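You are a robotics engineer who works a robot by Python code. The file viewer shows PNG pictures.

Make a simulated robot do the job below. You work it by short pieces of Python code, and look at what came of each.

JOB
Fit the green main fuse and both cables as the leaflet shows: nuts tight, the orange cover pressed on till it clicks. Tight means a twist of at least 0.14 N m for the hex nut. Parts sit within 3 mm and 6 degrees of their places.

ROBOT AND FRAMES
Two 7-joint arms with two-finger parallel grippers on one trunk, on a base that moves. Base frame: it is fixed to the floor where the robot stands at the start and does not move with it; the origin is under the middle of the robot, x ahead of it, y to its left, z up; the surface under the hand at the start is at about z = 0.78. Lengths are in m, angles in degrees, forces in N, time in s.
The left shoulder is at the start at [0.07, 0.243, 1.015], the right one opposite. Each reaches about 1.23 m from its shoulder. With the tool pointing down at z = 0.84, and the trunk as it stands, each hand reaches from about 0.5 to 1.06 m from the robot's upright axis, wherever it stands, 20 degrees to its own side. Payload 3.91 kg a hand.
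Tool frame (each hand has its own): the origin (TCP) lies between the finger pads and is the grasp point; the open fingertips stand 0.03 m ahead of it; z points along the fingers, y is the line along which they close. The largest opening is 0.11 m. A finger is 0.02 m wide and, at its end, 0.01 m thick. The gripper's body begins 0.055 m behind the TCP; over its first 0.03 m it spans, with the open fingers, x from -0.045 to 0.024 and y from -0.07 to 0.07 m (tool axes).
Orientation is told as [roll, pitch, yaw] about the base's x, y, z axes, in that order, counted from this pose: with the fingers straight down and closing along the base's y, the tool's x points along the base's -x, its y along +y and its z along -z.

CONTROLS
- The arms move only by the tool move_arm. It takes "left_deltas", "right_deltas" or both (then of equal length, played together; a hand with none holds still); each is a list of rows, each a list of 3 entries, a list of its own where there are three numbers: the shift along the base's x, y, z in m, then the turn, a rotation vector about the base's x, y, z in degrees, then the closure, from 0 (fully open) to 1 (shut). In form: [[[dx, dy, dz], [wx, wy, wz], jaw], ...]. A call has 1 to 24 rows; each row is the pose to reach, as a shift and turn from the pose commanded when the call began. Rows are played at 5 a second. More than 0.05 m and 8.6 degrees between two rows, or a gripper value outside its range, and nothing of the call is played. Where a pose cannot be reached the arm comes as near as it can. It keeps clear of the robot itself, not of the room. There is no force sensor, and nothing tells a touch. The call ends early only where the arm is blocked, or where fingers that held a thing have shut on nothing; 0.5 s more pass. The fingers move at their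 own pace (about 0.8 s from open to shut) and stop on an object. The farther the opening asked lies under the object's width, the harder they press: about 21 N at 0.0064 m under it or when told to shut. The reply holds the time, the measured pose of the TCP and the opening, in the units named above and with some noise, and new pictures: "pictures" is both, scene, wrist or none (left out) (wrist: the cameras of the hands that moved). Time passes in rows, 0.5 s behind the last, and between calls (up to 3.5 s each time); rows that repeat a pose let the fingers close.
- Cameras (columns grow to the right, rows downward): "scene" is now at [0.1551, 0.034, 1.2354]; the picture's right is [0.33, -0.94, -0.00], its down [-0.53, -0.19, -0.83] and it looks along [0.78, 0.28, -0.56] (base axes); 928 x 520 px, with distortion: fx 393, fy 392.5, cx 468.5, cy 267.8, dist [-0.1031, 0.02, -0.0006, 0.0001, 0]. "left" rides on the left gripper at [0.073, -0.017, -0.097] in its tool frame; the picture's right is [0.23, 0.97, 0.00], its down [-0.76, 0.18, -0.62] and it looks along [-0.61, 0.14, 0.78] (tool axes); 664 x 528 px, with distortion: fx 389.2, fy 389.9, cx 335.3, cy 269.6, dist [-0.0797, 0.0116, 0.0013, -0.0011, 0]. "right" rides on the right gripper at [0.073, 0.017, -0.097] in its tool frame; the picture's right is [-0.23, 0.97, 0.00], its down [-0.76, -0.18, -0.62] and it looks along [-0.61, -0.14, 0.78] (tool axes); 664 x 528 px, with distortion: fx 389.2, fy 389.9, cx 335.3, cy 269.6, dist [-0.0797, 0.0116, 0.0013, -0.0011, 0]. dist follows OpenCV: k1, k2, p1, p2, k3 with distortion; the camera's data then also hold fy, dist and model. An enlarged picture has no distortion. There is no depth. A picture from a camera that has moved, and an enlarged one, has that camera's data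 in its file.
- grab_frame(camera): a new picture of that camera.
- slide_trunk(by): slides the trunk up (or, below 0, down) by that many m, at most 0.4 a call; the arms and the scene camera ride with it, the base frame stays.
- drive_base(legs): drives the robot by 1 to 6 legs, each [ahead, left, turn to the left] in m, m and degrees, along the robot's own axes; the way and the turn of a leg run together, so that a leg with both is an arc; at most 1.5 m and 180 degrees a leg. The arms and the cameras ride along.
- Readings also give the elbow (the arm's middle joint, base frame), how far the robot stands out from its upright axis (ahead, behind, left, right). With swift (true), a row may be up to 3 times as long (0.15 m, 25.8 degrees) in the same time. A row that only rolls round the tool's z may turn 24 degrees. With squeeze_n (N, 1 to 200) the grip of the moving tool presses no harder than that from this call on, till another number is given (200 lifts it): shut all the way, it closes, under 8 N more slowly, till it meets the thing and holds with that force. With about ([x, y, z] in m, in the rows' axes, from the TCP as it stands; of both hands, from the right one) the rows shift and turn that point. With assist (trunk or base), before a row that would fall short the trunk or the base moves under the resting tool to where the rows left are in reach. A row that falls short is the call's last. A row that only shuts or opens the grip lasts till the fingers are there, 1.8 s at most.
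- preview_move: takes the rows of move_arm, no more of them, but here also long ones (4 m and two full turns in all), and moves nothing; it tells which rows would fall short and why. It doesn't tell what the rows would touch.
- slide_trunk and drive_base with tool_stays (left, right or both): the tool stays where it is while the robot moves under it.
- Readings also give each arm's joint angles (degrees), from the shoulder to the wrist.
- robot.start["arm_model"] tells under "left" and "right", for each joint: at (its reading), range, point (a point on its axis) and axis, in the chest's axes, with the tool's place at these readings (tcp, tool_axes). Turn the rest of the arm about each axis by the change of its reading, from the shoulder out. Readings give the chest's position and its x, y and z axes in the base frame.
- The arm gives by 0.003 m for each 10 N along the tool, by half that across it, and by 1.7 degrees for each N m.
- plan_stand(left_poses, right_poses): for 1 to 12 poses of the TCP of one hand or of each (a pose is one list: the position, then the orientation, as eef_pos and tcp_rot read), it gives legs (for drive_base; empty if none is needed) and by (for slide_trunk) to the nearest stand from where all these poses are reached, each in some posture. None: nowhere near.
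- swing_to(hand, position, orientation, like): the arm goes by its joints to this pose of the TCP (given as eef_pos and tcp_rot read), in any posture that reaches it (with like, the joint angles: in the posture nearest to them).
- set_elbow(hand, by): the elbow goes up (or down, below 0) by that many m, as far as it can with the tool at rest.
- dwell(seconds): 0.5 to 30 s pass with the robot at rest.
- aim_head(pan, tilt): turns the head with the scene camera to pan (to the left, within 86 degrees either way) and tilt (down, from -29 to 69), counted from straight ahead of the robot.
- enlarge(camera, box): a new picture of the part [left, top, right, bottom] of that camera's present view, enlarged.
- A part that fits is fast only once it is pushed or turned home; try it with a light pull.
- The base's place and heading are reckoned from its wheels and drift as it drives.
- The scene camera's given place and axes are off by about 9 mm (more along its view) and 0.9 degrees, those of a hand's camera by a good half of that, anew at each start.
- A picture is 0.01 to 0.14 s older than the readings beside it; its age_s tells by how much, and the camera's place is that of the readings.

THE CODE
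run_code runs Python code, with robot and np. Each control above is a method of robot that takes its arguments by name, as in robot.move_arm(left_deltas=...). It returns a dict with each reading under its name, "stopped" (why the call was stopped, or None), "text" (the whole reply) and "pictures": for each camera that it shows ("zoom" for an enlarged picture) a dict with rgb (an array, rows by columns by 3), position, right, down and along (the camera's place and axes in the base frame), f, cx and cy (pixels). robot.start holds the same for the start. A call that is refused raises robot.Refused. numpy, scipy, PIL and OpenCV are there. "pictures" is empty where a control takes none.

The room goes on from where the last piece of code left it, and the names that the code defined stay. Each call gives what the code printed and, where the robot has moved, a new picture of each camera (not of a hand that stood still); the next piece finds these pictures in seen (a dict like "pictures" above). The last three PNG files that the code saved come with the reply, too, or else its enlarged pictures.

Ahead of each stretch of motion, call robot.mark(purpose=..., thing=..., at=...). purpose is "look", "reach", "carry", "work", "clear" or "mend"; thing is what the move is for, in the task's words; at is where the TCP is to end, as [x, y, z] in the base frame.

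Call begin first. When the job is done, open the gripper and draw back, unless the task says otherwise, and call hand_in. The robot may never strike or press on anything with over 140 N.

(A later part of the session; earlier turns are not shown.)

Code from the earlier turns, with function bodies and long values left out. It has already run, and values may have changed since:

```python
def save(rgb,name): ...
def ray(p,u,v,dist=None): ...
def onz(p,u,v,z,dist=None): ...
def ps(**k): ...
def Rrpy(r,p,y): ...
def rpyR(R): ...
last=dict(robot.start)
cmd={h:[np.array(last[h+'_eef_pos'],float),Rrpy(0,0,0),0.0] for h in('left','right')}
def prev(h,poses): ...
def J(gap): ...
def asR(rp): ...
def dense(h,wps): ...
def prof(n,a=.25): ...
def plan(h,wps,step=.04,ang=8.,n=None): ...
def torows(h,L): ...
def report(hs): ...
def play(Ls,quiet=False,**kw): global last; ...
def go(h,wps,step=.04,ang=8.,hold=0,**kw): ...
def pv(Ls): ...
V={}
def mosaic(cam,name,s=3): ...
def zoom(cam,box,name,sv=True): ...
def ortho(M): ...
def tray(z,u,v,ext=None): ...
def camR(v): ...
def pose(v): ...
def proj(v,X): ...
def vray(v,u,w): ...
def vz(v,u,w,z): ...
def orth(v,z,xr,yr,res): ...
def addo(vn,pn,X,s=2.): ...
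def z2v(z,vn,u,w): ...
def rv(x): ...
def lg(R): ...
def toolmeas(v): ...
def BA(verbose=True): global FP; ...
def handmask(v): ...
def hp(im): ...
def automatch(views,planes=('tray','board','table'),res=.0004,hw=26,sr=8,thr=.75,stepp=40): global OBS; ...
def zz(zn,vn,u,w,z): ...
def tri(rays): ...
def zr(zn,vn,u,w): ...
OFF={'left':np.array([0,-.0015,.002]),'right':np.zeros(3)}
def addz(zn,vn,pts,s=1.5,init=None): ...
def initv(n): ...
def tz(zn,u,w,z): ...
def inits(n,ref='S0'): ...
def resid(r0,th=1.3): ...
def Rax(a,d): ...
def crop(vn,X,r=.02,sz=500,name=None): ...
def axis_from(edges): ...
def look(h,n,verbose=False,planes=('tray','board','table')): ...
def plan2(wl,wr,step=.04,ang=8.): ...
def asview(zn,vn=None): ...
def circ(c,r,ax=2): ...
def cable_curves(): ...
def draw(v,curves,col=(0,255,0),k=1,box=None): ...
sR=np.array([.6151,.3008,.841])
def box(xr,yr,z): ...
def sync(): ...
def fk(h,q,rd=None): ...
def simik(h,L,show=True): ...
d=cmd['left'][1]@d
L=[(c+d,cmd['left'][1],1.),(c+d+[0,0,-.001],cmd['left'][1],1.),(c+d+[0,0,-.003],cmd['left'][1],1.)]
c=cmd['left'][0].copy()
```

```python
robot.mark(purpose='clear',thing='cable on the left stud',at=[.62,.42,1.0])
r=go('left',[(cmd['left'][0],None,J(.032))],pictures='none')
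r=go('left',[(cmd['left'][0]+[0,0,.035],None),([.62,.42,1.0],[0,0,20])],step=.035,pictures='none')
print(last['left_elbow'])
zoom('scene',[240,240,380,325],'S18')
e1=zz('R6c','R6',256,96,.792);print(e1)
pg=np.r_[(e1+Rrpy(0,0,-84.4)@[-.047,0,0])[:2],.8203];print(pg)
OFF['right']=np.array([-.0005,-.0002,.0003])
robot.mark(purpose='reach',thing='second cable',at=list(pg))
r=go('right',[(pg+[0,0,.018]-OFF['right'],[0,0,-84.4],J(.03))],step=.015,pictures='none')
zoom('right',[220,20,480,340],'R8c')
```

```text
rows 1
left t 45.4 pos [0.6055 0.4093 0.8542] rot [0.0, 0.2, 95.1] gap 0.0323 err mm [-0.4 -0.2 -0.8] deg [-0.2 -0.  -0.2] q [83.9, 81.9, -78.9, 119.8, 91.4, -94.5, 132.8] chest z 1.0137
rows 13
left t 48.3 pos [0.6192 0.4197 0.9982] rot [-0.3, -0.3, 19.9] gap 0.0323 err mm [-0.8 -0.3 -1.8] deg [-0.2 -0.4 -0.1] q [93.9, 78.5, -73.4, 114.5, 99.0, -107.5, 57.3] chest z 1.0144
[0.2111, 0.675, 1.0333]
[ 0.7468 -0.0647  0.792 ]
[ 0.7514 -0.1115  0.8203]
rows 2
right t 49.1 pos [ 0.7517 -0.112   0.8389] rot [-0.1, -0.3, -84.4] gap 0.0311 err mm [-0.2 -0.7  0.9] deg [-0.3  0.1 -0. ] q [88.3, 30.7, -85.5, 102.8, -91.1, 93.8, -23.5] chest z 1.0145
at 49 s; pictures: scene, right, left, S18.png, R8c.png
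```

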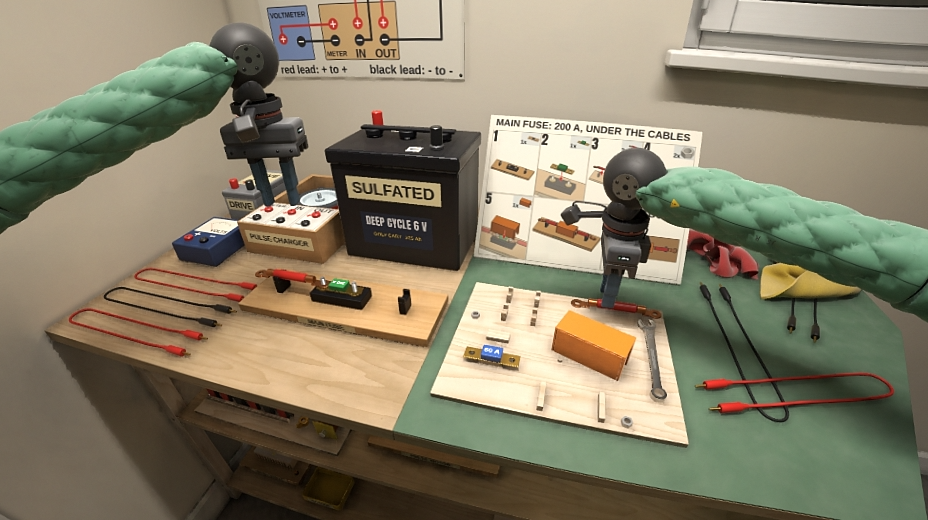

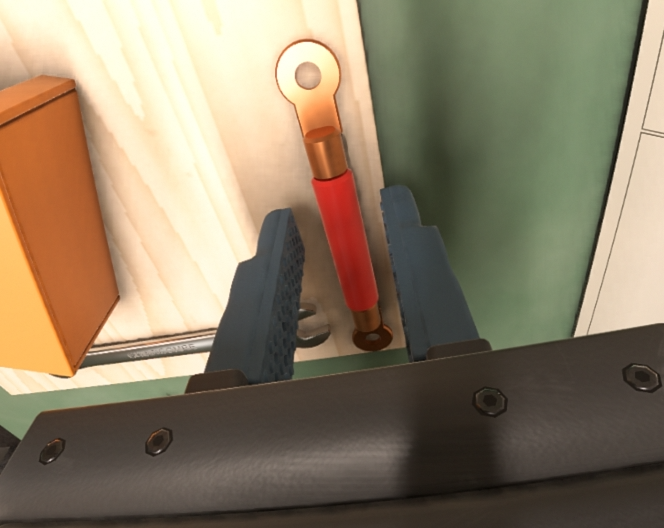

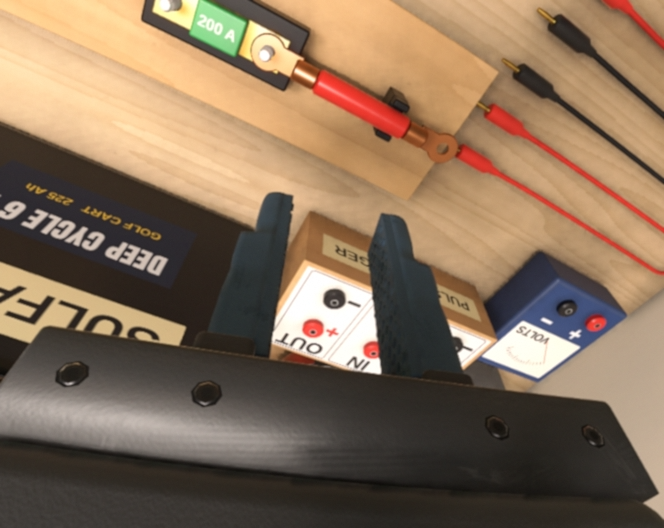

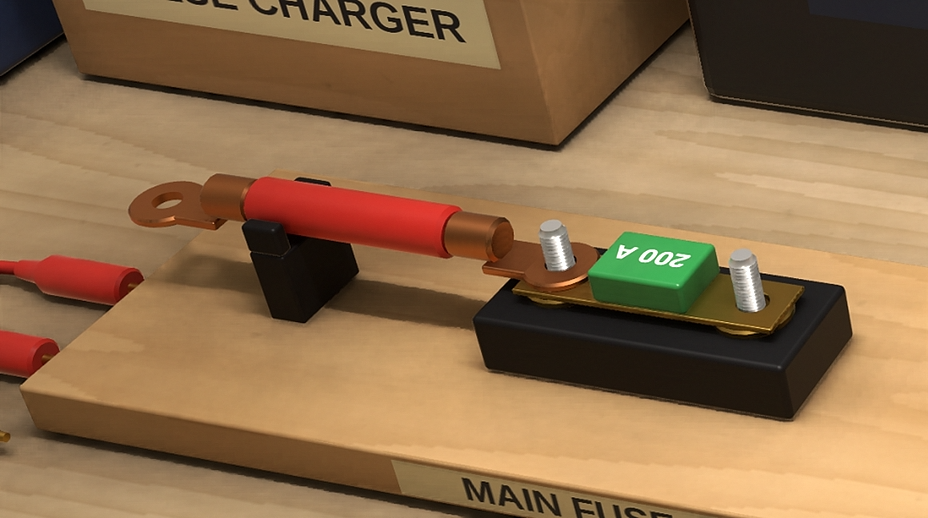

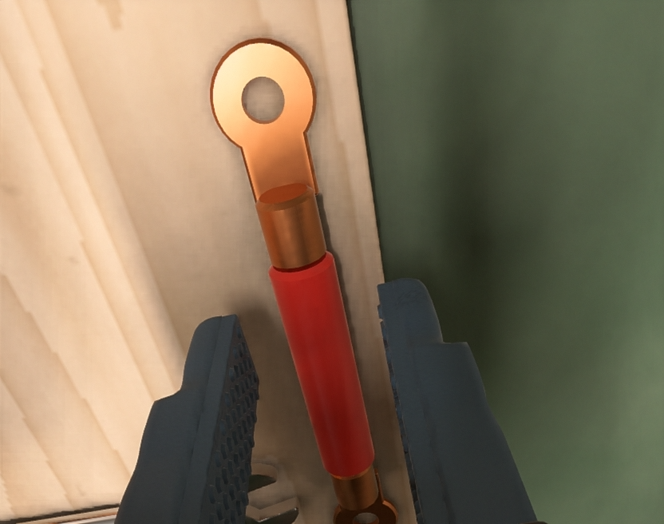

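```python
e=tz('R8c',263,100,.8388-.792);print(e)
d=cmd['right'][1]@np.array([e[0]-.047,e[1],0]);print(d)
r=go('right',[(cmd['right'][0]+d*.7+[0,0,-.0185],None,J(.027))],step=.009,pictures='none')
z=zoom('right',[220,20,480,340],'R9c')
red=(z['rgb'][...,0]>2.2*z['rgb'][...,1].astype(int))&(z['rgb'][...,0]>80);cols=np.where(red[380])[0];print(cols.min(),cols.max())
if 300<cols.mean()<350 and red[200:250].sum()<2000:
    r=go('right',[(cmd['right'][0],None,1.)],pictures='none')
zoom('right',[220,20,480,340],'R10c');zoom('scene',[555,270,675,335],'S19')
```

```text
[ 0.0482 -0.0004  0.0468]
[-0.0005  0.0012  0.    ]
rows 3
right t 50.1 pos [ 0.7533 -0.1119  0.8201] rot [-0.2, 0.1, -84.4] gap 0.028 err mm [ 1.7 -1.4  0.6] deg [0.1 0.2 0. ] q [87.0, 30.7, -86.0, 102.7, -92.1, 92.6, -23.7] chest z 1.0145
284 351
rows 1
right t 50.7 pos [ 0.7513 -0.1122  0.8196] rot [0.0, 0.0, -84.4] gap 0.0154 err mm [-0.3 -1.7  0.1] deg [ 0.  0. -0.] q [87.0, 30.8, -86.0, 102.9, -92.3, 92.6, -23.6] chest z 1.0145
at 51 s; pictures: scene, right, R9c.png, R10c.png, S19.png
```

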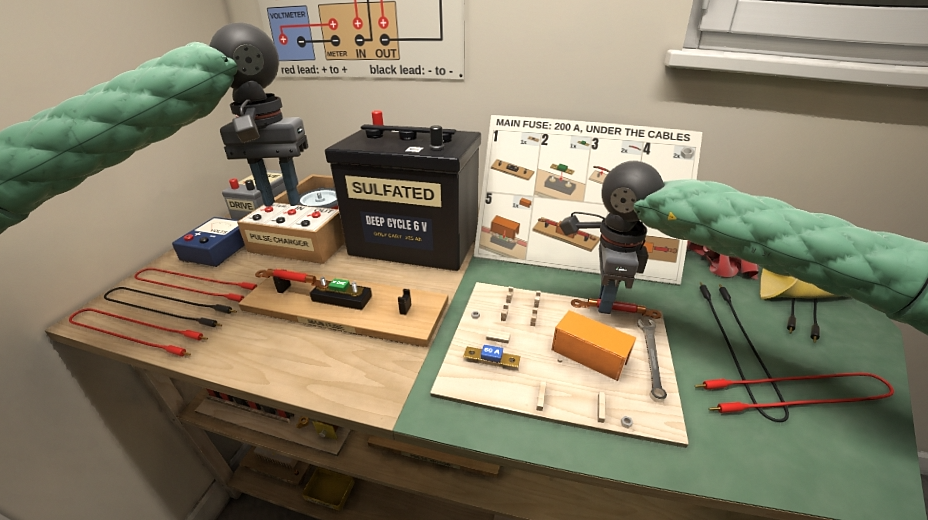

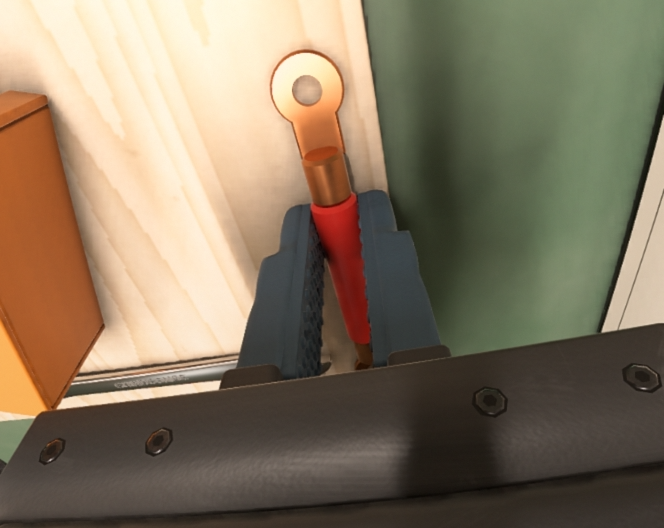

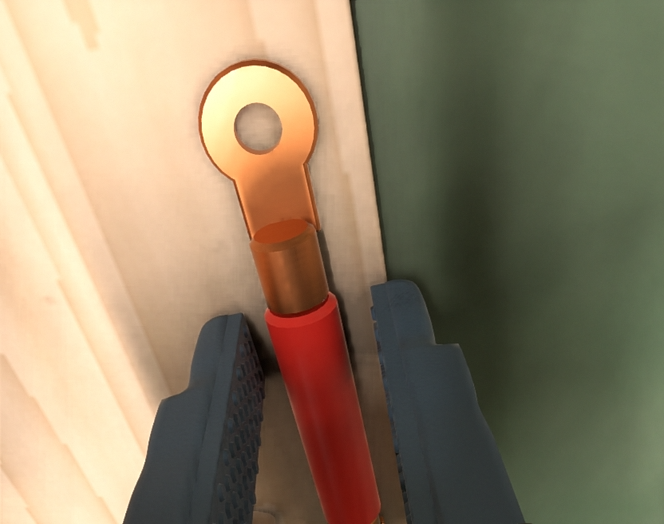

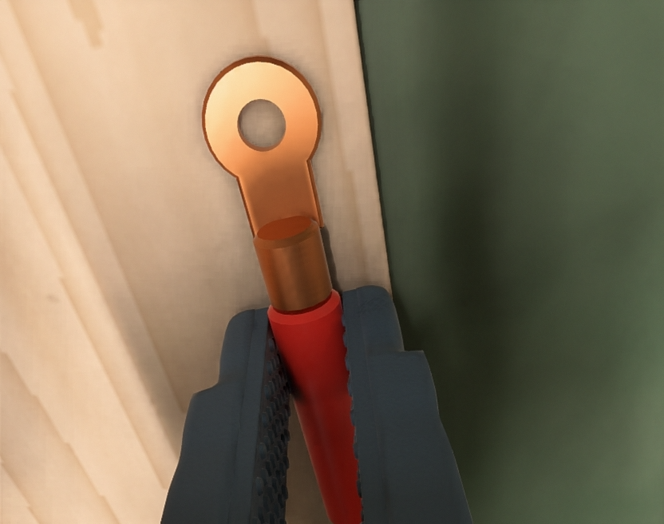

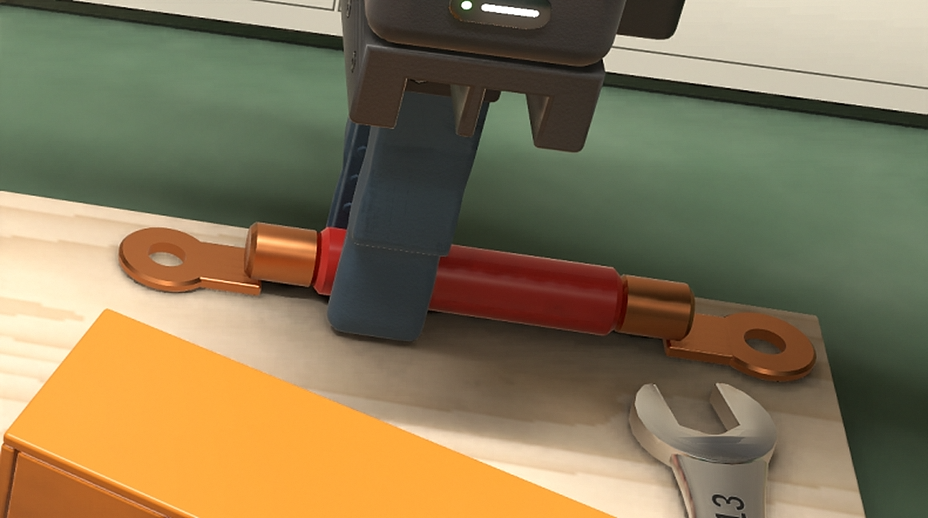

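```python
eT=tz('R10c',262,125,.0279);print(eT)
Rt=Rrpy(0,0,-84.9);pt=sR+[0,0,.010]-Rt@eT-np.array([-.0005,-.001,.0003])
c=cmd['right'][0].copy()
L=plan('right',[(c+[-.004,.004,.045],None),([.665,.06,.905],Rt),(pt+[.002,-.014,.015],Rt),(pt,Rt)],step=.04)
t=robot.preview_move(right_deltas=torows('right',L))['text'];print(t,len(L))
if t.startswith('every'):
    robot.mark(purpose='carry',thing='second cable onto the right stud',at=list(pt-[0,0,.025]))
    r=play({'right':L},pictures='none')
    zoom('right',[245,30,375,170],'R11c');zoom('scene',[305,250,445,335],'S20')
```

```text
[0.0476 0.0003 0.0279]
every row is in reach 14
right t 54.0 pos [0.6192 0.2542 0.88  ] rot [-0.1, 0.0, -84.9] gap 0.0153 err mm [-0.3 -0.1  1.4] deg [-0.   0.1  0. ] q [91.6, -4.8, -85.0, 88.7, -88.9, 94.6, -1.4] chest z 1.0139
at 54 s; pictures: scene, right, R11c.png, S20.png
```

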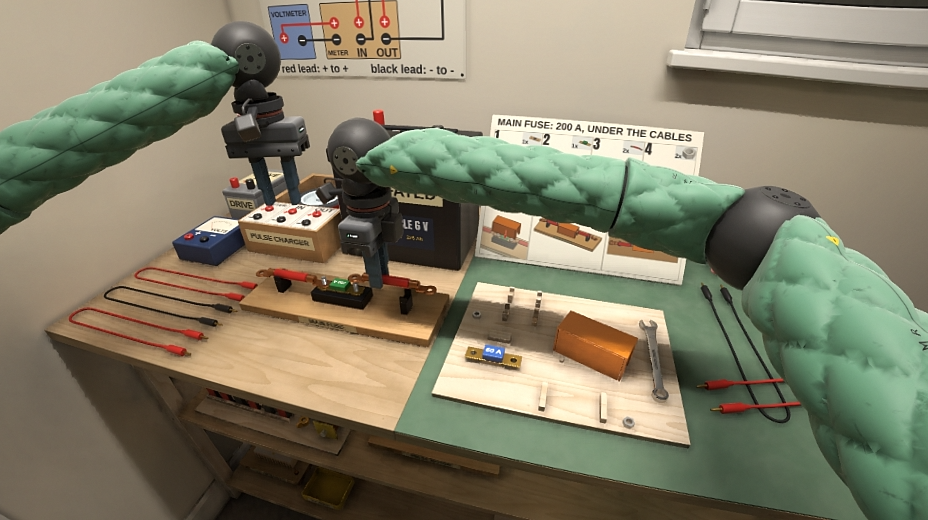

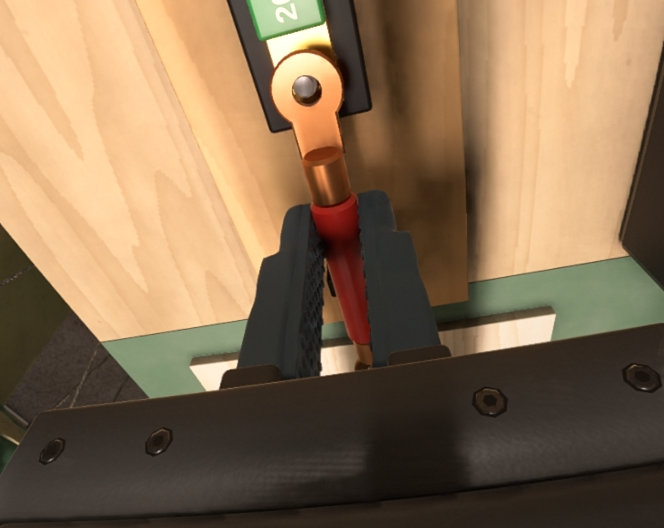

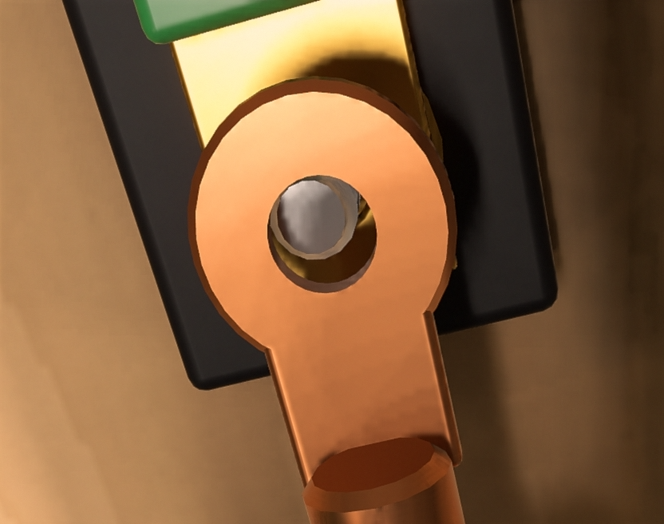

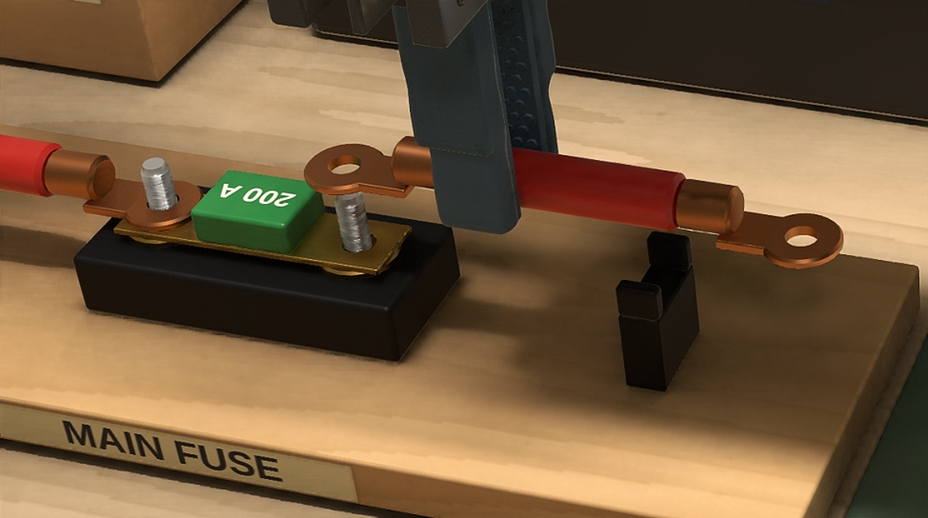

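```python
look('right','R11')
zt=V['R11']['Tp'][2]-.841
d=tz('R11c',312,217,zt)-tz('R11c',322,234,.0279);d[2]=0;d=cmd['right'][1]@d;print(zt,d,zz('R11c','R11',312,217,.841))
vs=asview('S20');print(vz(vs,345,163,V['R11']['Tp'][2]-.0279),vz(vs,802,237,V['R11']['Tp'][2]-.0279),vz(vs,153,163,.841))
c=cmd['right'][0].copy()
r=go('right',[(c+d+[0,0,-.0078],None)],step=.005,pictures='none')
zoom('right',[245,30,375,170],'R12c');zoom('scene',[305,250,445,335],'S21')
```

```text
tray {'S0': 56, 'L0': 2, 'L1': 17, 'L2': 23, 'L3': 9, 'L4': 9, 'L5': 6, 'L7': 0, 'L10': 4, 'R1': 3, 'R2': 16, 'R3': 7, 'R4': 5, 'S14': 55, 'R6': 5, 'L14': 0, 'R11': 0}
board {'S0': 28, 'L0': 5, 'L1': 24, 'L2': 1, 'L3': 0, 'L4': 0, 'L5': 0, 'L7': 0, 'L10': 11, 'R1': 0, 'R2': 0, 'R3': 0, 'R4': 0, 'S14': 26, 'R6': 0, 'L14': 1, 'R11': 0}
table {'S0': 192, 'L0': 61, 'L1': 48, 'L2': 0, 'L3': 0, 'L4': 0, 'L5': 0, 'L7': 94, 'L10': 76, 'R1': 0, 'R2': 0, 'R3': 0, 'R4': 0, 'S14': 171, 'R6': 0, 'L14': 63, 'R11': 64}
R11 TCP [0.62   0.2542 0.8791] rpy [ -0.17  -0.03 -85.01] vs cmd [ 0.5 -0.2  0.5] [-0.05  0.16 -0.11]
0.0381354045390242 [-0.0016 -0.0008  0.    ] [0.6144 0.3008 0.841 ]
[0.6157 0.301  0.8512] [0.6263 0.1665 0.8512] [0.6095 0.3626 0.841 ]
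rows 2
right t 54.8 pos [0.6183 0.2548 0.8715] rot [-0.1, 0.0, -84.9] gap 0.0153 err mm [0.5 1.2 0.7] deg [-0.   0.1  0. ] q [91.2, -4.7, -85.4, 89.0, -89.3, 94.2, -1.2] chest z 1.0138
at 55 s; pictures: scene, right, R12c.png, S21.png
```

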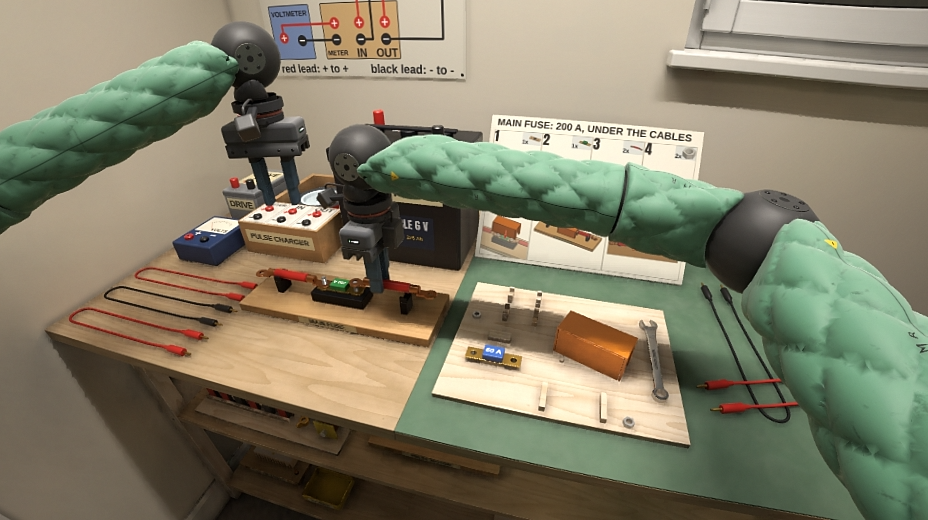

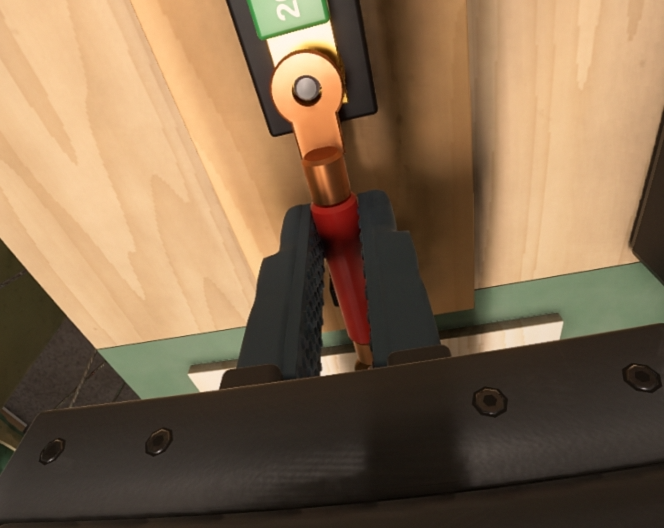

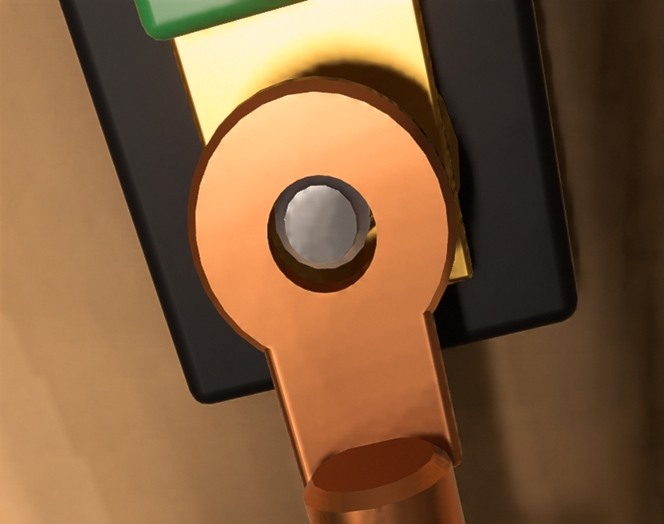

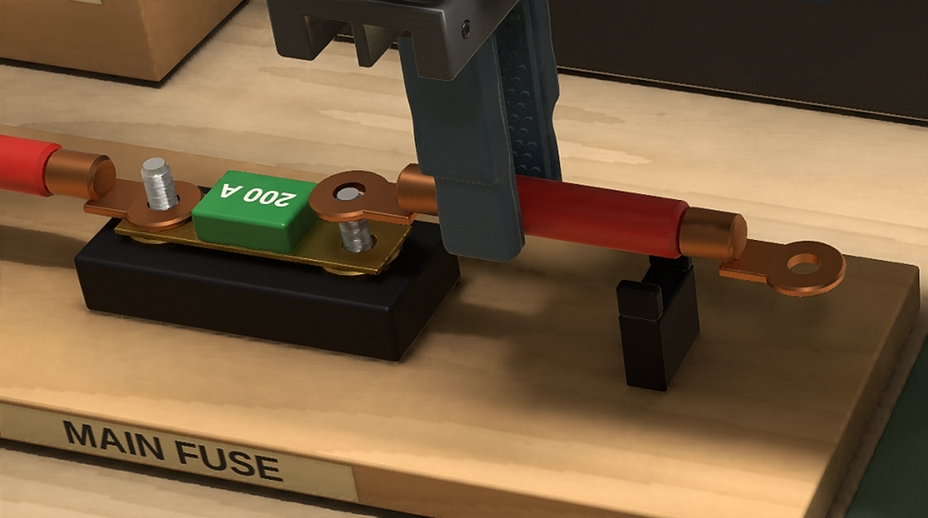

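```python
c=cmd['right'][0].copy()
r=go('right',[(c+[.0002,0,-.0177],[0,0,-84.7])],step=.006,pictures='none')
zoom('right',[245,30,375,170],'R13c');zoom('scene',[305,250,445,335],'S22')
a=zoom('scene',[462,303,492,327],'nF',False);b=zoom('scene',[613,410,643,434],'nN',False)
save(np.hstack([orth(asview('nF'),.7955,(.642,.672),(.081,.111),.00006),orth(V['L4'],.7955,(.642,.672),(.081,.111),.00006),orth(asview('nN'),.7955,(.503,.533),(-.17,-.14),.00006)]),'a.png')
```

```text
rows 4
right t 55.7 pos [0.6177 0.2533 0.8566] rot [0.0, 0.1, -84.9] gap 0.0153 err mm [-0.3 -0.3  3.5] deg [ 0.1  0.  -0.2] q [90.4, -4.6, -86.3, 89.2, -90.1, 93.3, -1.2] chest z 1.0141
at 56 s; pictures: scene, right, R13c.png, S22.png, a.png
```

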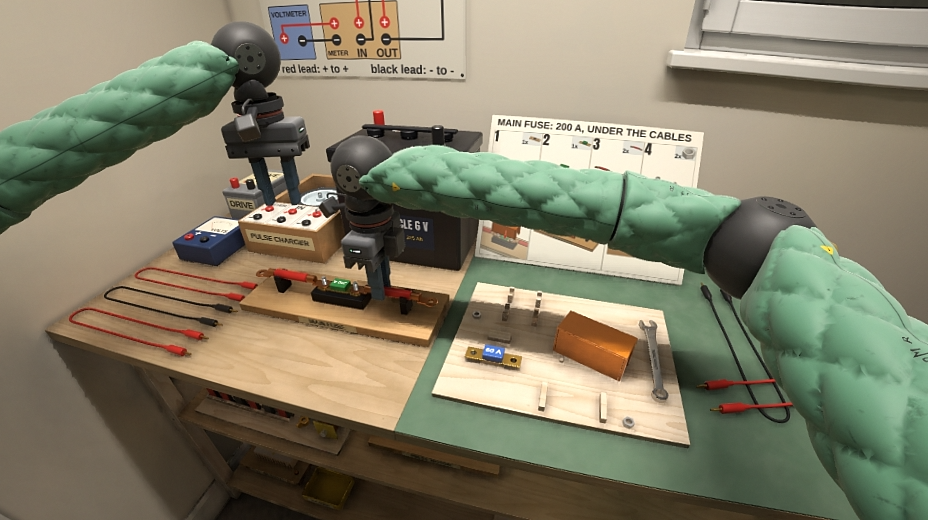

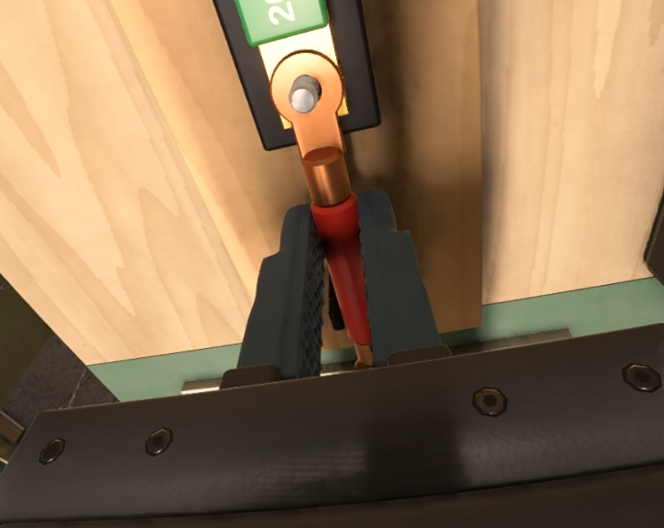

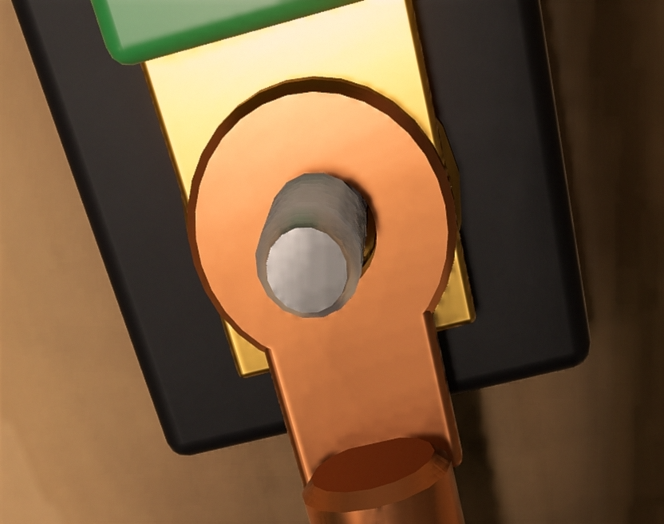

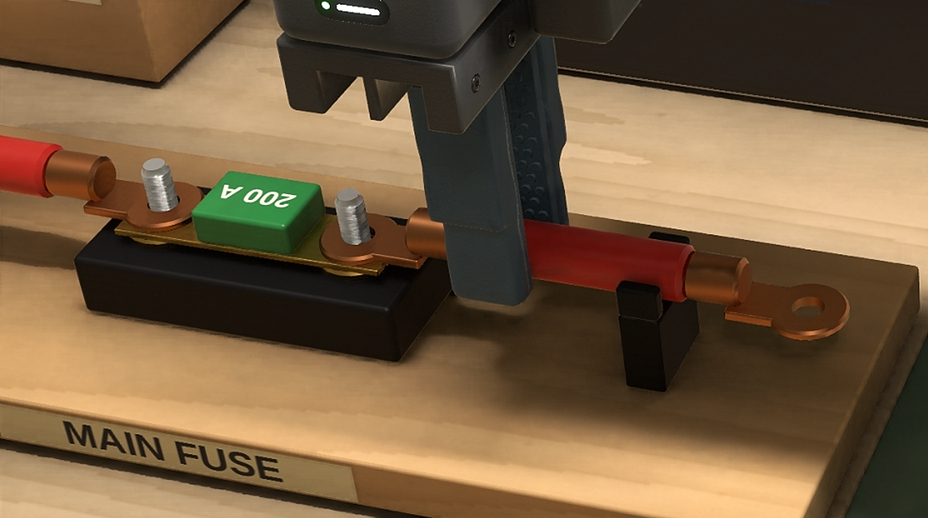

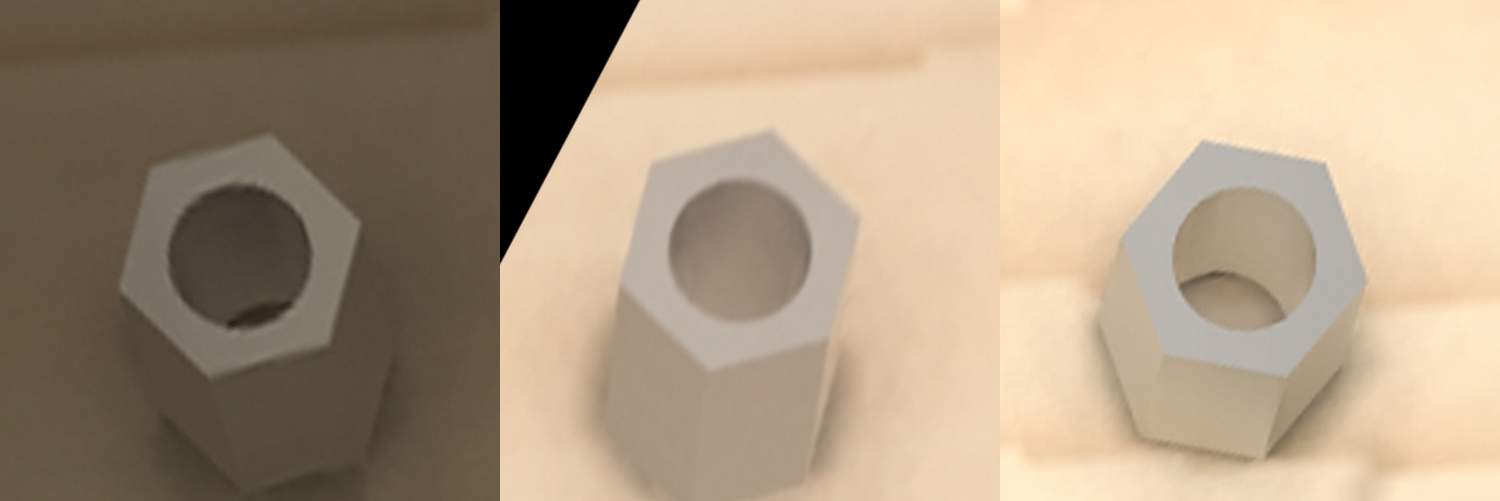

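```python
C=np.array([tz('L5f',*q,.0175) for q in[(264,262),(399,280),(358,406),(241,389)]]);print('fuse body top in tool',C)
print('body foot',tz('L5f',272,220,.029),tz('L5f',396,240,.029))
robot.mark(purpose='clear',thing='cable on the right stud',at=list(cmd['right'][0]+[0,0,.05]))
r=go('right',[(cmd['right'][0],None,J(.03))],pictures='none')
nN=np.array([.5175,-.1546,.7955]);nF=np.array([.6567,.0966,.7955])
c=cmd['right'][0].copy()
Ls=plan2([([.625,.39,.995],[0,0,45]),([.65,.14,.91],[0,0,105]),(nF+[.001,.001,.061],[0,0,105],J(.03))],[(c+[0,-.003,.04],None),([.55,.0,.91],[0,0,-20]),(nN+[0,.012,.085],[0,0,19.8]),(nN+[0,0,.06],[0,0,19.8])],step=.04)
print([round(a[0][1]-b[0][1],2) for a,b in zip(Ls['left'],Ls['right'])])
pv(Ls);print(np.round(simik('left',Ls['left'],False)[-1]),np.round(simik('right',Ls['right'],False)[-1]))
```

```text
fuse body top in tool [[ 0.0128 -0.0111  0.0175]
 [ 0.0143  0.0108  0.0175]
 [-0.0128  0.0108  0.0175]
 [-0.0135 -0.0106  0.0175]]
body foot [ 0.0145 -0.0107  0.029 ] [0.0154 0.0108 0.029 ]
rows 1
right t 56.6 pos [0.6177 0.2536 0.8524] rot [0.0, 0.0, -84.4] gap 0.0302 err mm [-0.3  0.  -0.7] deg [0.  0.  0.3] q [90.3, -4.6, -86.5, 89.3, -90.3, 93.2, -1.6] chest z 1.0138
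[np.float64(0.17), np.float64(0.17), np.float64(0.17), np.float64(0.17), np.float64(0.18), np.float64(0.2), np.float64(0.22), np.float64(0.23), np.float64(0.24), np.float64(0.24), np.float64(0.24), np.float64(0.24), np.float64(0.25), np.float64(0.25), np.float64(0.25), np.float64(0.25), np.float64(0.25), np.float64(0.25), np.float64(0.25)]
19 rows: every row is in reach
[ 88.  50. -83. 120.  92. -95. 175.] [  84.   40.  -79.  134.  -88.   98. -106.]
at 57 s; pictures: scene, right
```

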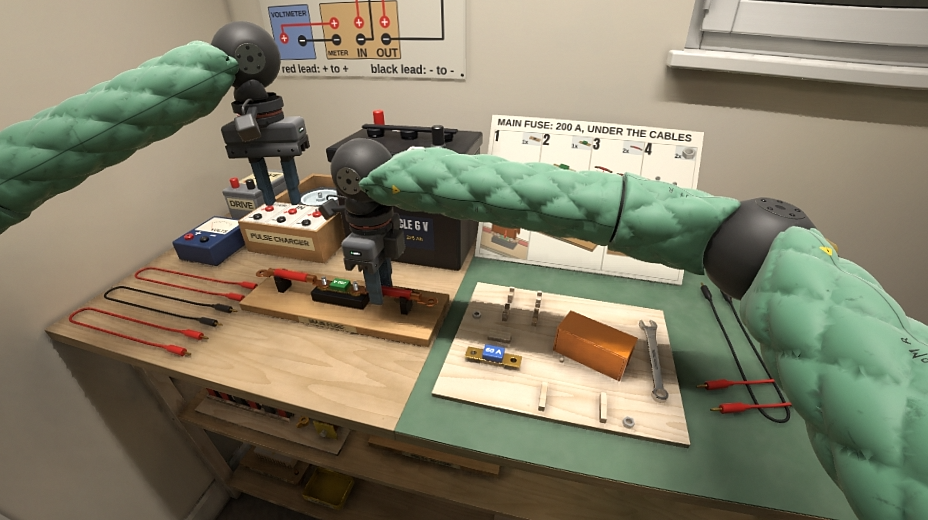

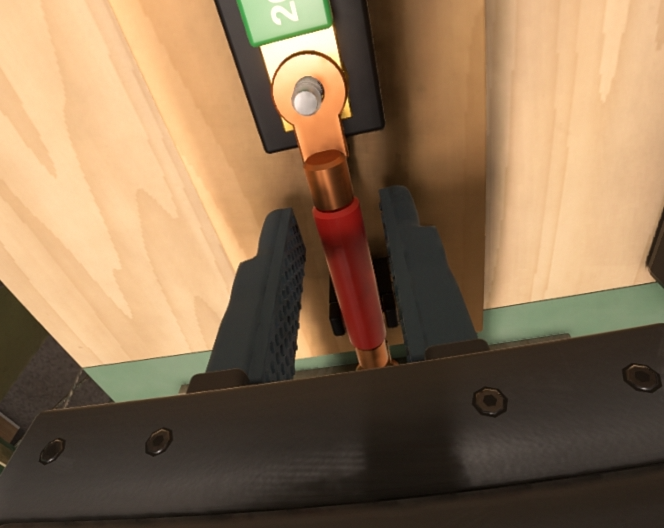

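```python
LR=plan('right',[(c+[0,-.003,.04],None),([.55,.0,.91],[0,0,-95]),(nN+[0,.012,.09],[0,0,-100.2]),(nN+[0,0,.07],[0,0,-100.2])],step=.045)
LL=plan('left',[([.65,.14,.91],[0,0,45]),(nF+[.001,.001,.061],[0,0,45],J(.03))],step=.04)
LL=[tuple(cmd['left'])]*5+LL;n=max(len(LL),len(LR));LL+=[LL[-1]]*(n-len(LL));LR+=[LR[-1]]*(n-len(LR));Ls={'left':LL,'right':LR}
print([round(float(a[0][1]-b[0][1]),2) for a,b in zip(LL,LR)])
t=robot.preview_move(**{h+'_deltas':torows(h,L) for h,L in Ls.items()})['text'];print(t,n)
if t.startswith('every'):
    robot.mark(purpose='reach',thing='hex nut',at=[nF[0],nF[1],.82])
    r=play(Ls,pictures='none')
    zoom('left',[270,120,420,280],'L20c');zoom('scene',[240,240,460,350],'S23')
```

```text
[0.17, 0.17, 0.2, 0.24, 0.28, 0.31, 0.32, 0.33, 0.33, 0.34, 0.34, 0.34, 0.32, 0.3, 0.27, 0.26, 0.25]
every row is in reach 17
left t 60.5 pos [0.6551 0.0982 0.8546] rot [0.1, 0.1, 44.7] gap 0.0323 err mm [-2.6  0.6 -1.9] deg [ 0.   0.1 -0.3] q [86.9, 51.0, -81.7, 120.6, 90.9, -95.9, 114.1] chest z 1.0117
right t 60.5 pos [ 0.5177 -0.1562  0.8679] rot [0.2, 0.0, -99.8] gap 0.0302 err mm [ 0.2 -1.6  2.4] deg [-0.  -0.2  0.4] q [89.3, 40.4, -82.5, 134.4, -86.2, 95.4, 14.0] chest z 1.0117
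at 60 s; pictures: scene, right, left, L20c.png, S23.png
```

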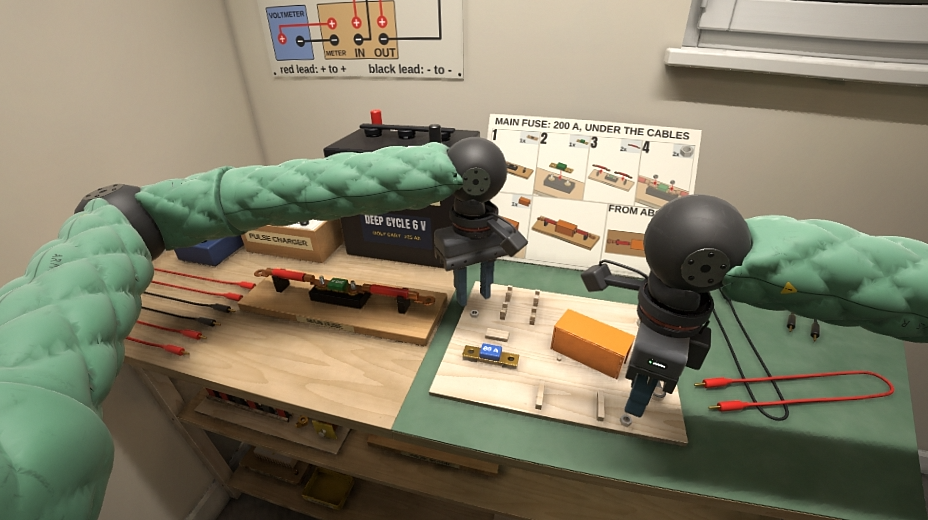

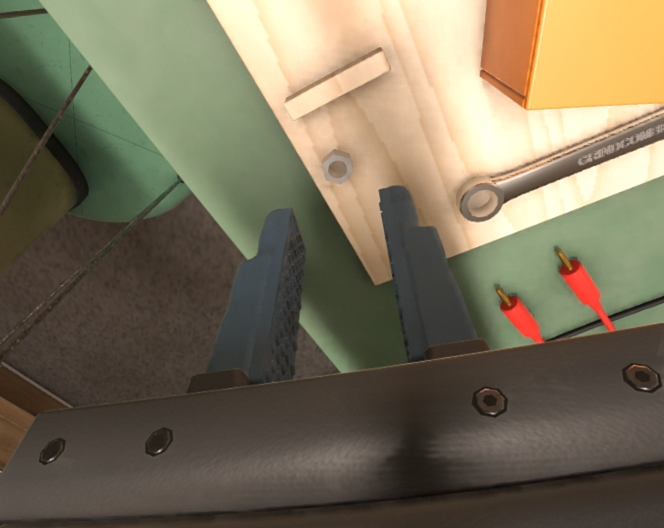

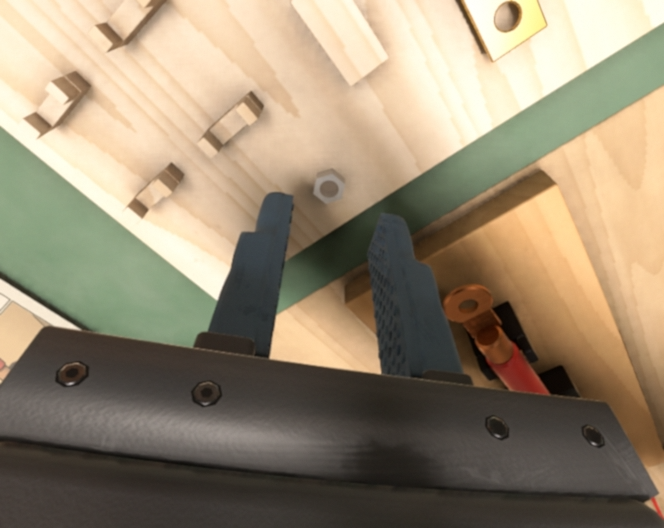

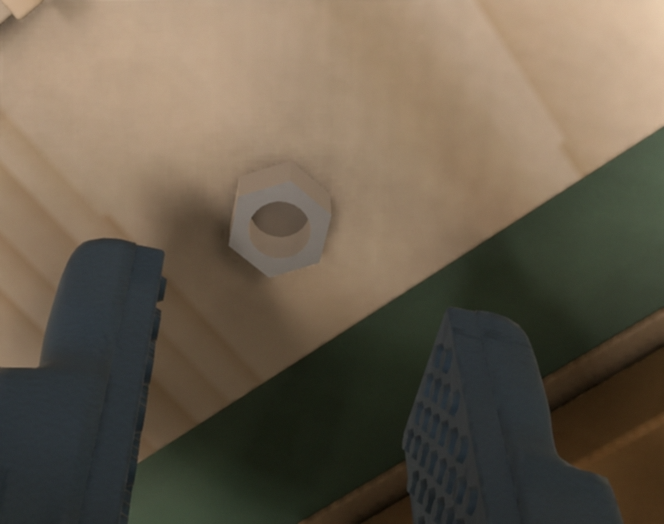

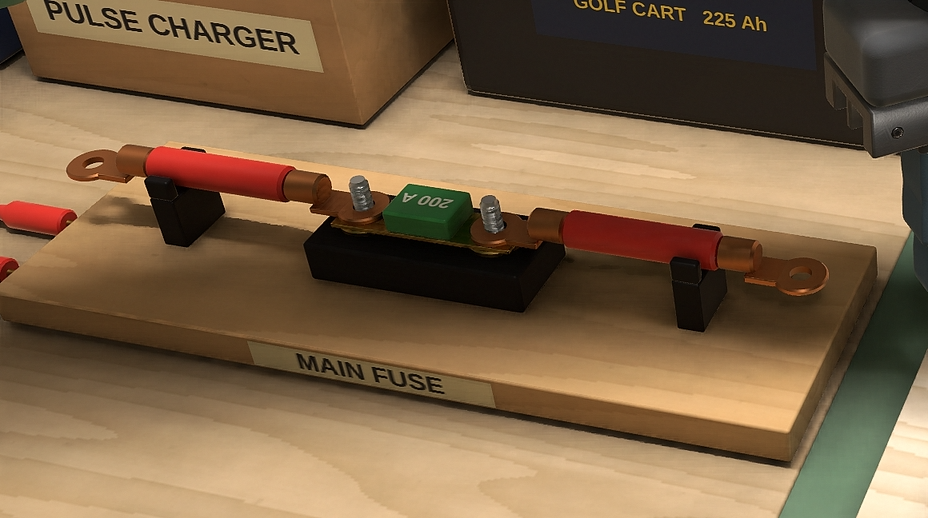

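```python
look('left','L20')
hexp=np.array([zz('L20c','L20',*q,.7956) for q in[(236,198),(288,180),(331,214),(320,262),(271,278),(229,245)]]);print(hexp.mean(0),zz('L20c','L20',279.5,230,.7956))
def hexang(P):
    d=P-P.mean(0);return (np.degrees(np.angle(np.exp(6j*np.arctan2(d[:,1],d[:,0])).sum()))/6+30)%60
print('flat normal',hexang(hexp),np.linalg.norm(hexp-hexp.mean(0),axis=1).mean())
v=V['L20'];tgt=np.r_[hexp.mean(0)[:2],.8213]
r=go('left',[(cmd['left'][0]+tgt-v['Tp']+[0,0,-.0005],[0,0,45.1],J(.024))],step=.013,pictures='none')
zoom('left',[280,165,390,265],'L21c')
look('left','L21',planes=('tray',))
```

```text
tray {'S0': 56, 'L0': 2, 'L1': 18, 'L2': 23, 'L3': 9, 'L4': 9, 'L5': 6, 'L7': 0, 'L10': 4, 'R1': 3, 'R2': 16, 'R3': 7, 'R4': 5, 'S14': 55, 'R6': 5, 'L14': 0, 'R11': 0, 'L20': 7}
board {'S0': 28, 'L0': 5, 'L1': 24, 'L2': 1, 'L3': 0, 'L4': 0, 'L5': 0, 'L7': 0, 'L10': 11, 'R1': 0, 'R2': 0, 'R3': 0, 'R4': 0, 'S14': 26, 'R6': 0, 'L14': 1, 'R11': 0, 'L20': 5}
table {'S0': 192, 'L0': 61, 'L1': 47, 'L2': 0, 'L3': 0, 'L4': 0, 'L5': 0, 'L7': 93, 'L10': 76, 'R1': 0, 'R2': 0, 'R3': 0, 'R4': 0, 'S14': 174, 'R6': 0, 'L14': 64, 'R11': 65, 'L20': 9}
L20 TCP [0.6561 0.0983 0.8552] rpy [ 0.06  0.06 44.59] vs cmd [-1.6  0.7 -1.3] [ 0.    0.08 -0.41]
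[0.657  0.0968 0.7956] [0.6569 0.0968 0.7956]
flat normal 16.777716432295605 0.007544286075859541
rows 4
left t 61.7 pos [0.6586 0.0951 0.8217] rot [0.1, -0.1, 44.9] gap 0.024 err mm [-0.  -1.  -0.4] deg [ 0.1 -0.  -0.2] q [84.5, 50.7, -82.8, 120.4, 87.8, -94.1, 114.3] chest z 1.0116
tray {'S0': 56, 'L0': 2, 'L1': 18, 'L2': 23, 'L3': 9, 'L4': 9, 'L5': 6, 'L7': 0, 'L10': 4, 'R1': 3, 'R2': 16, 'R3': 7, 'R4': 5, 'S14': 55, 'R6': 5, 'L14': 0, 'R11': 0, 'L20': 8, 'L21': 8}
L21 TCP [0.6592 0.0951 0.8212] rpy [ 0.07 -0.13 44.91] vs cmd [ 0.6 -1.  -0.9] [ 0.14 -0.04 -0.19]
at 62 s; pictures: scene, left, L21c.png
```

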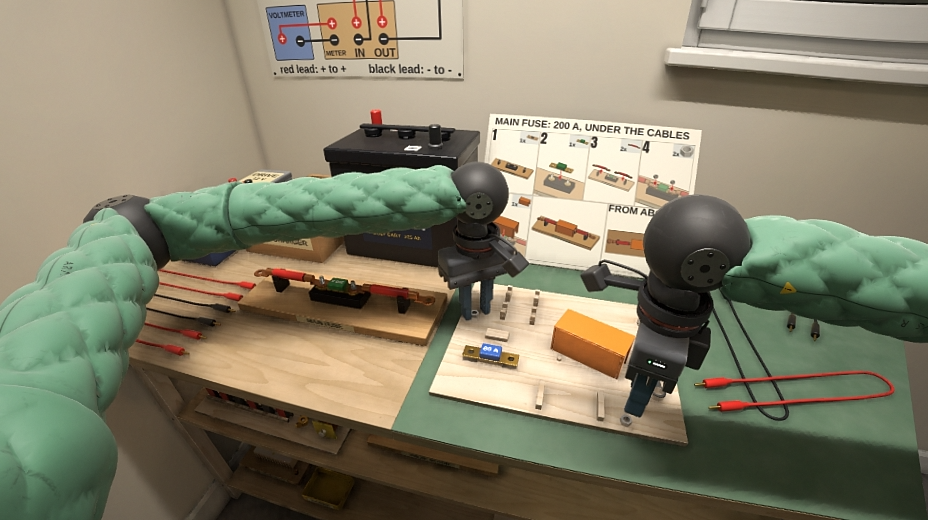

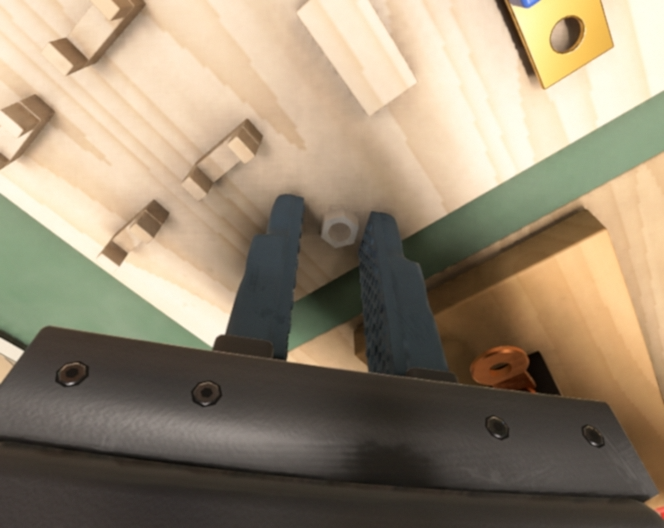

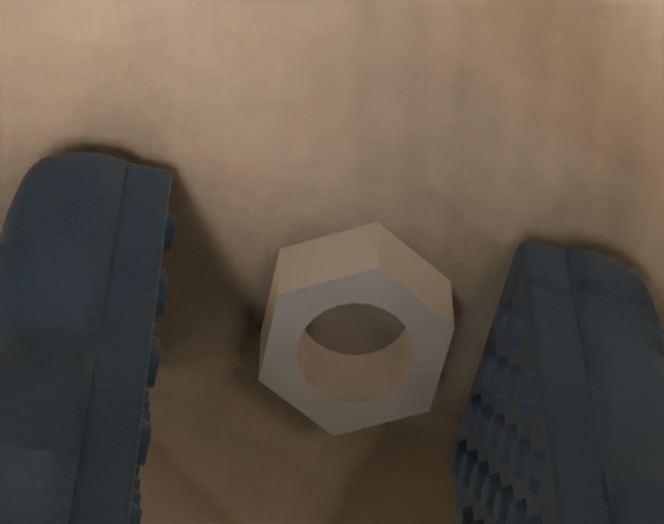

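```python
print(tz('L21c',356.5,353,.0256))
r=go('left',[(cmd['left'][0],None,1.)],pictures='none')
zoom('left',[280,165,390,265],'L22c');zoom('scene',[440,280,520,330],'S24')
```

```text
[0.0005 0.0027 0.0256]
rows 1
left t 62.5 pos [0.6587 0.0956 0.8214] rot [0.1, -0.1, 44.9] gap 0.0124 err mm [ 0.1 -0.5 -0.7] deg [ 0.1 -0.  -0.2] q [84.5, 50.7, -82.8, 120.4, 87.9, -94.1, 114.2] chest z 1.0116
at 63 s; pictures: scene, left, L22c.png, S24.png
```

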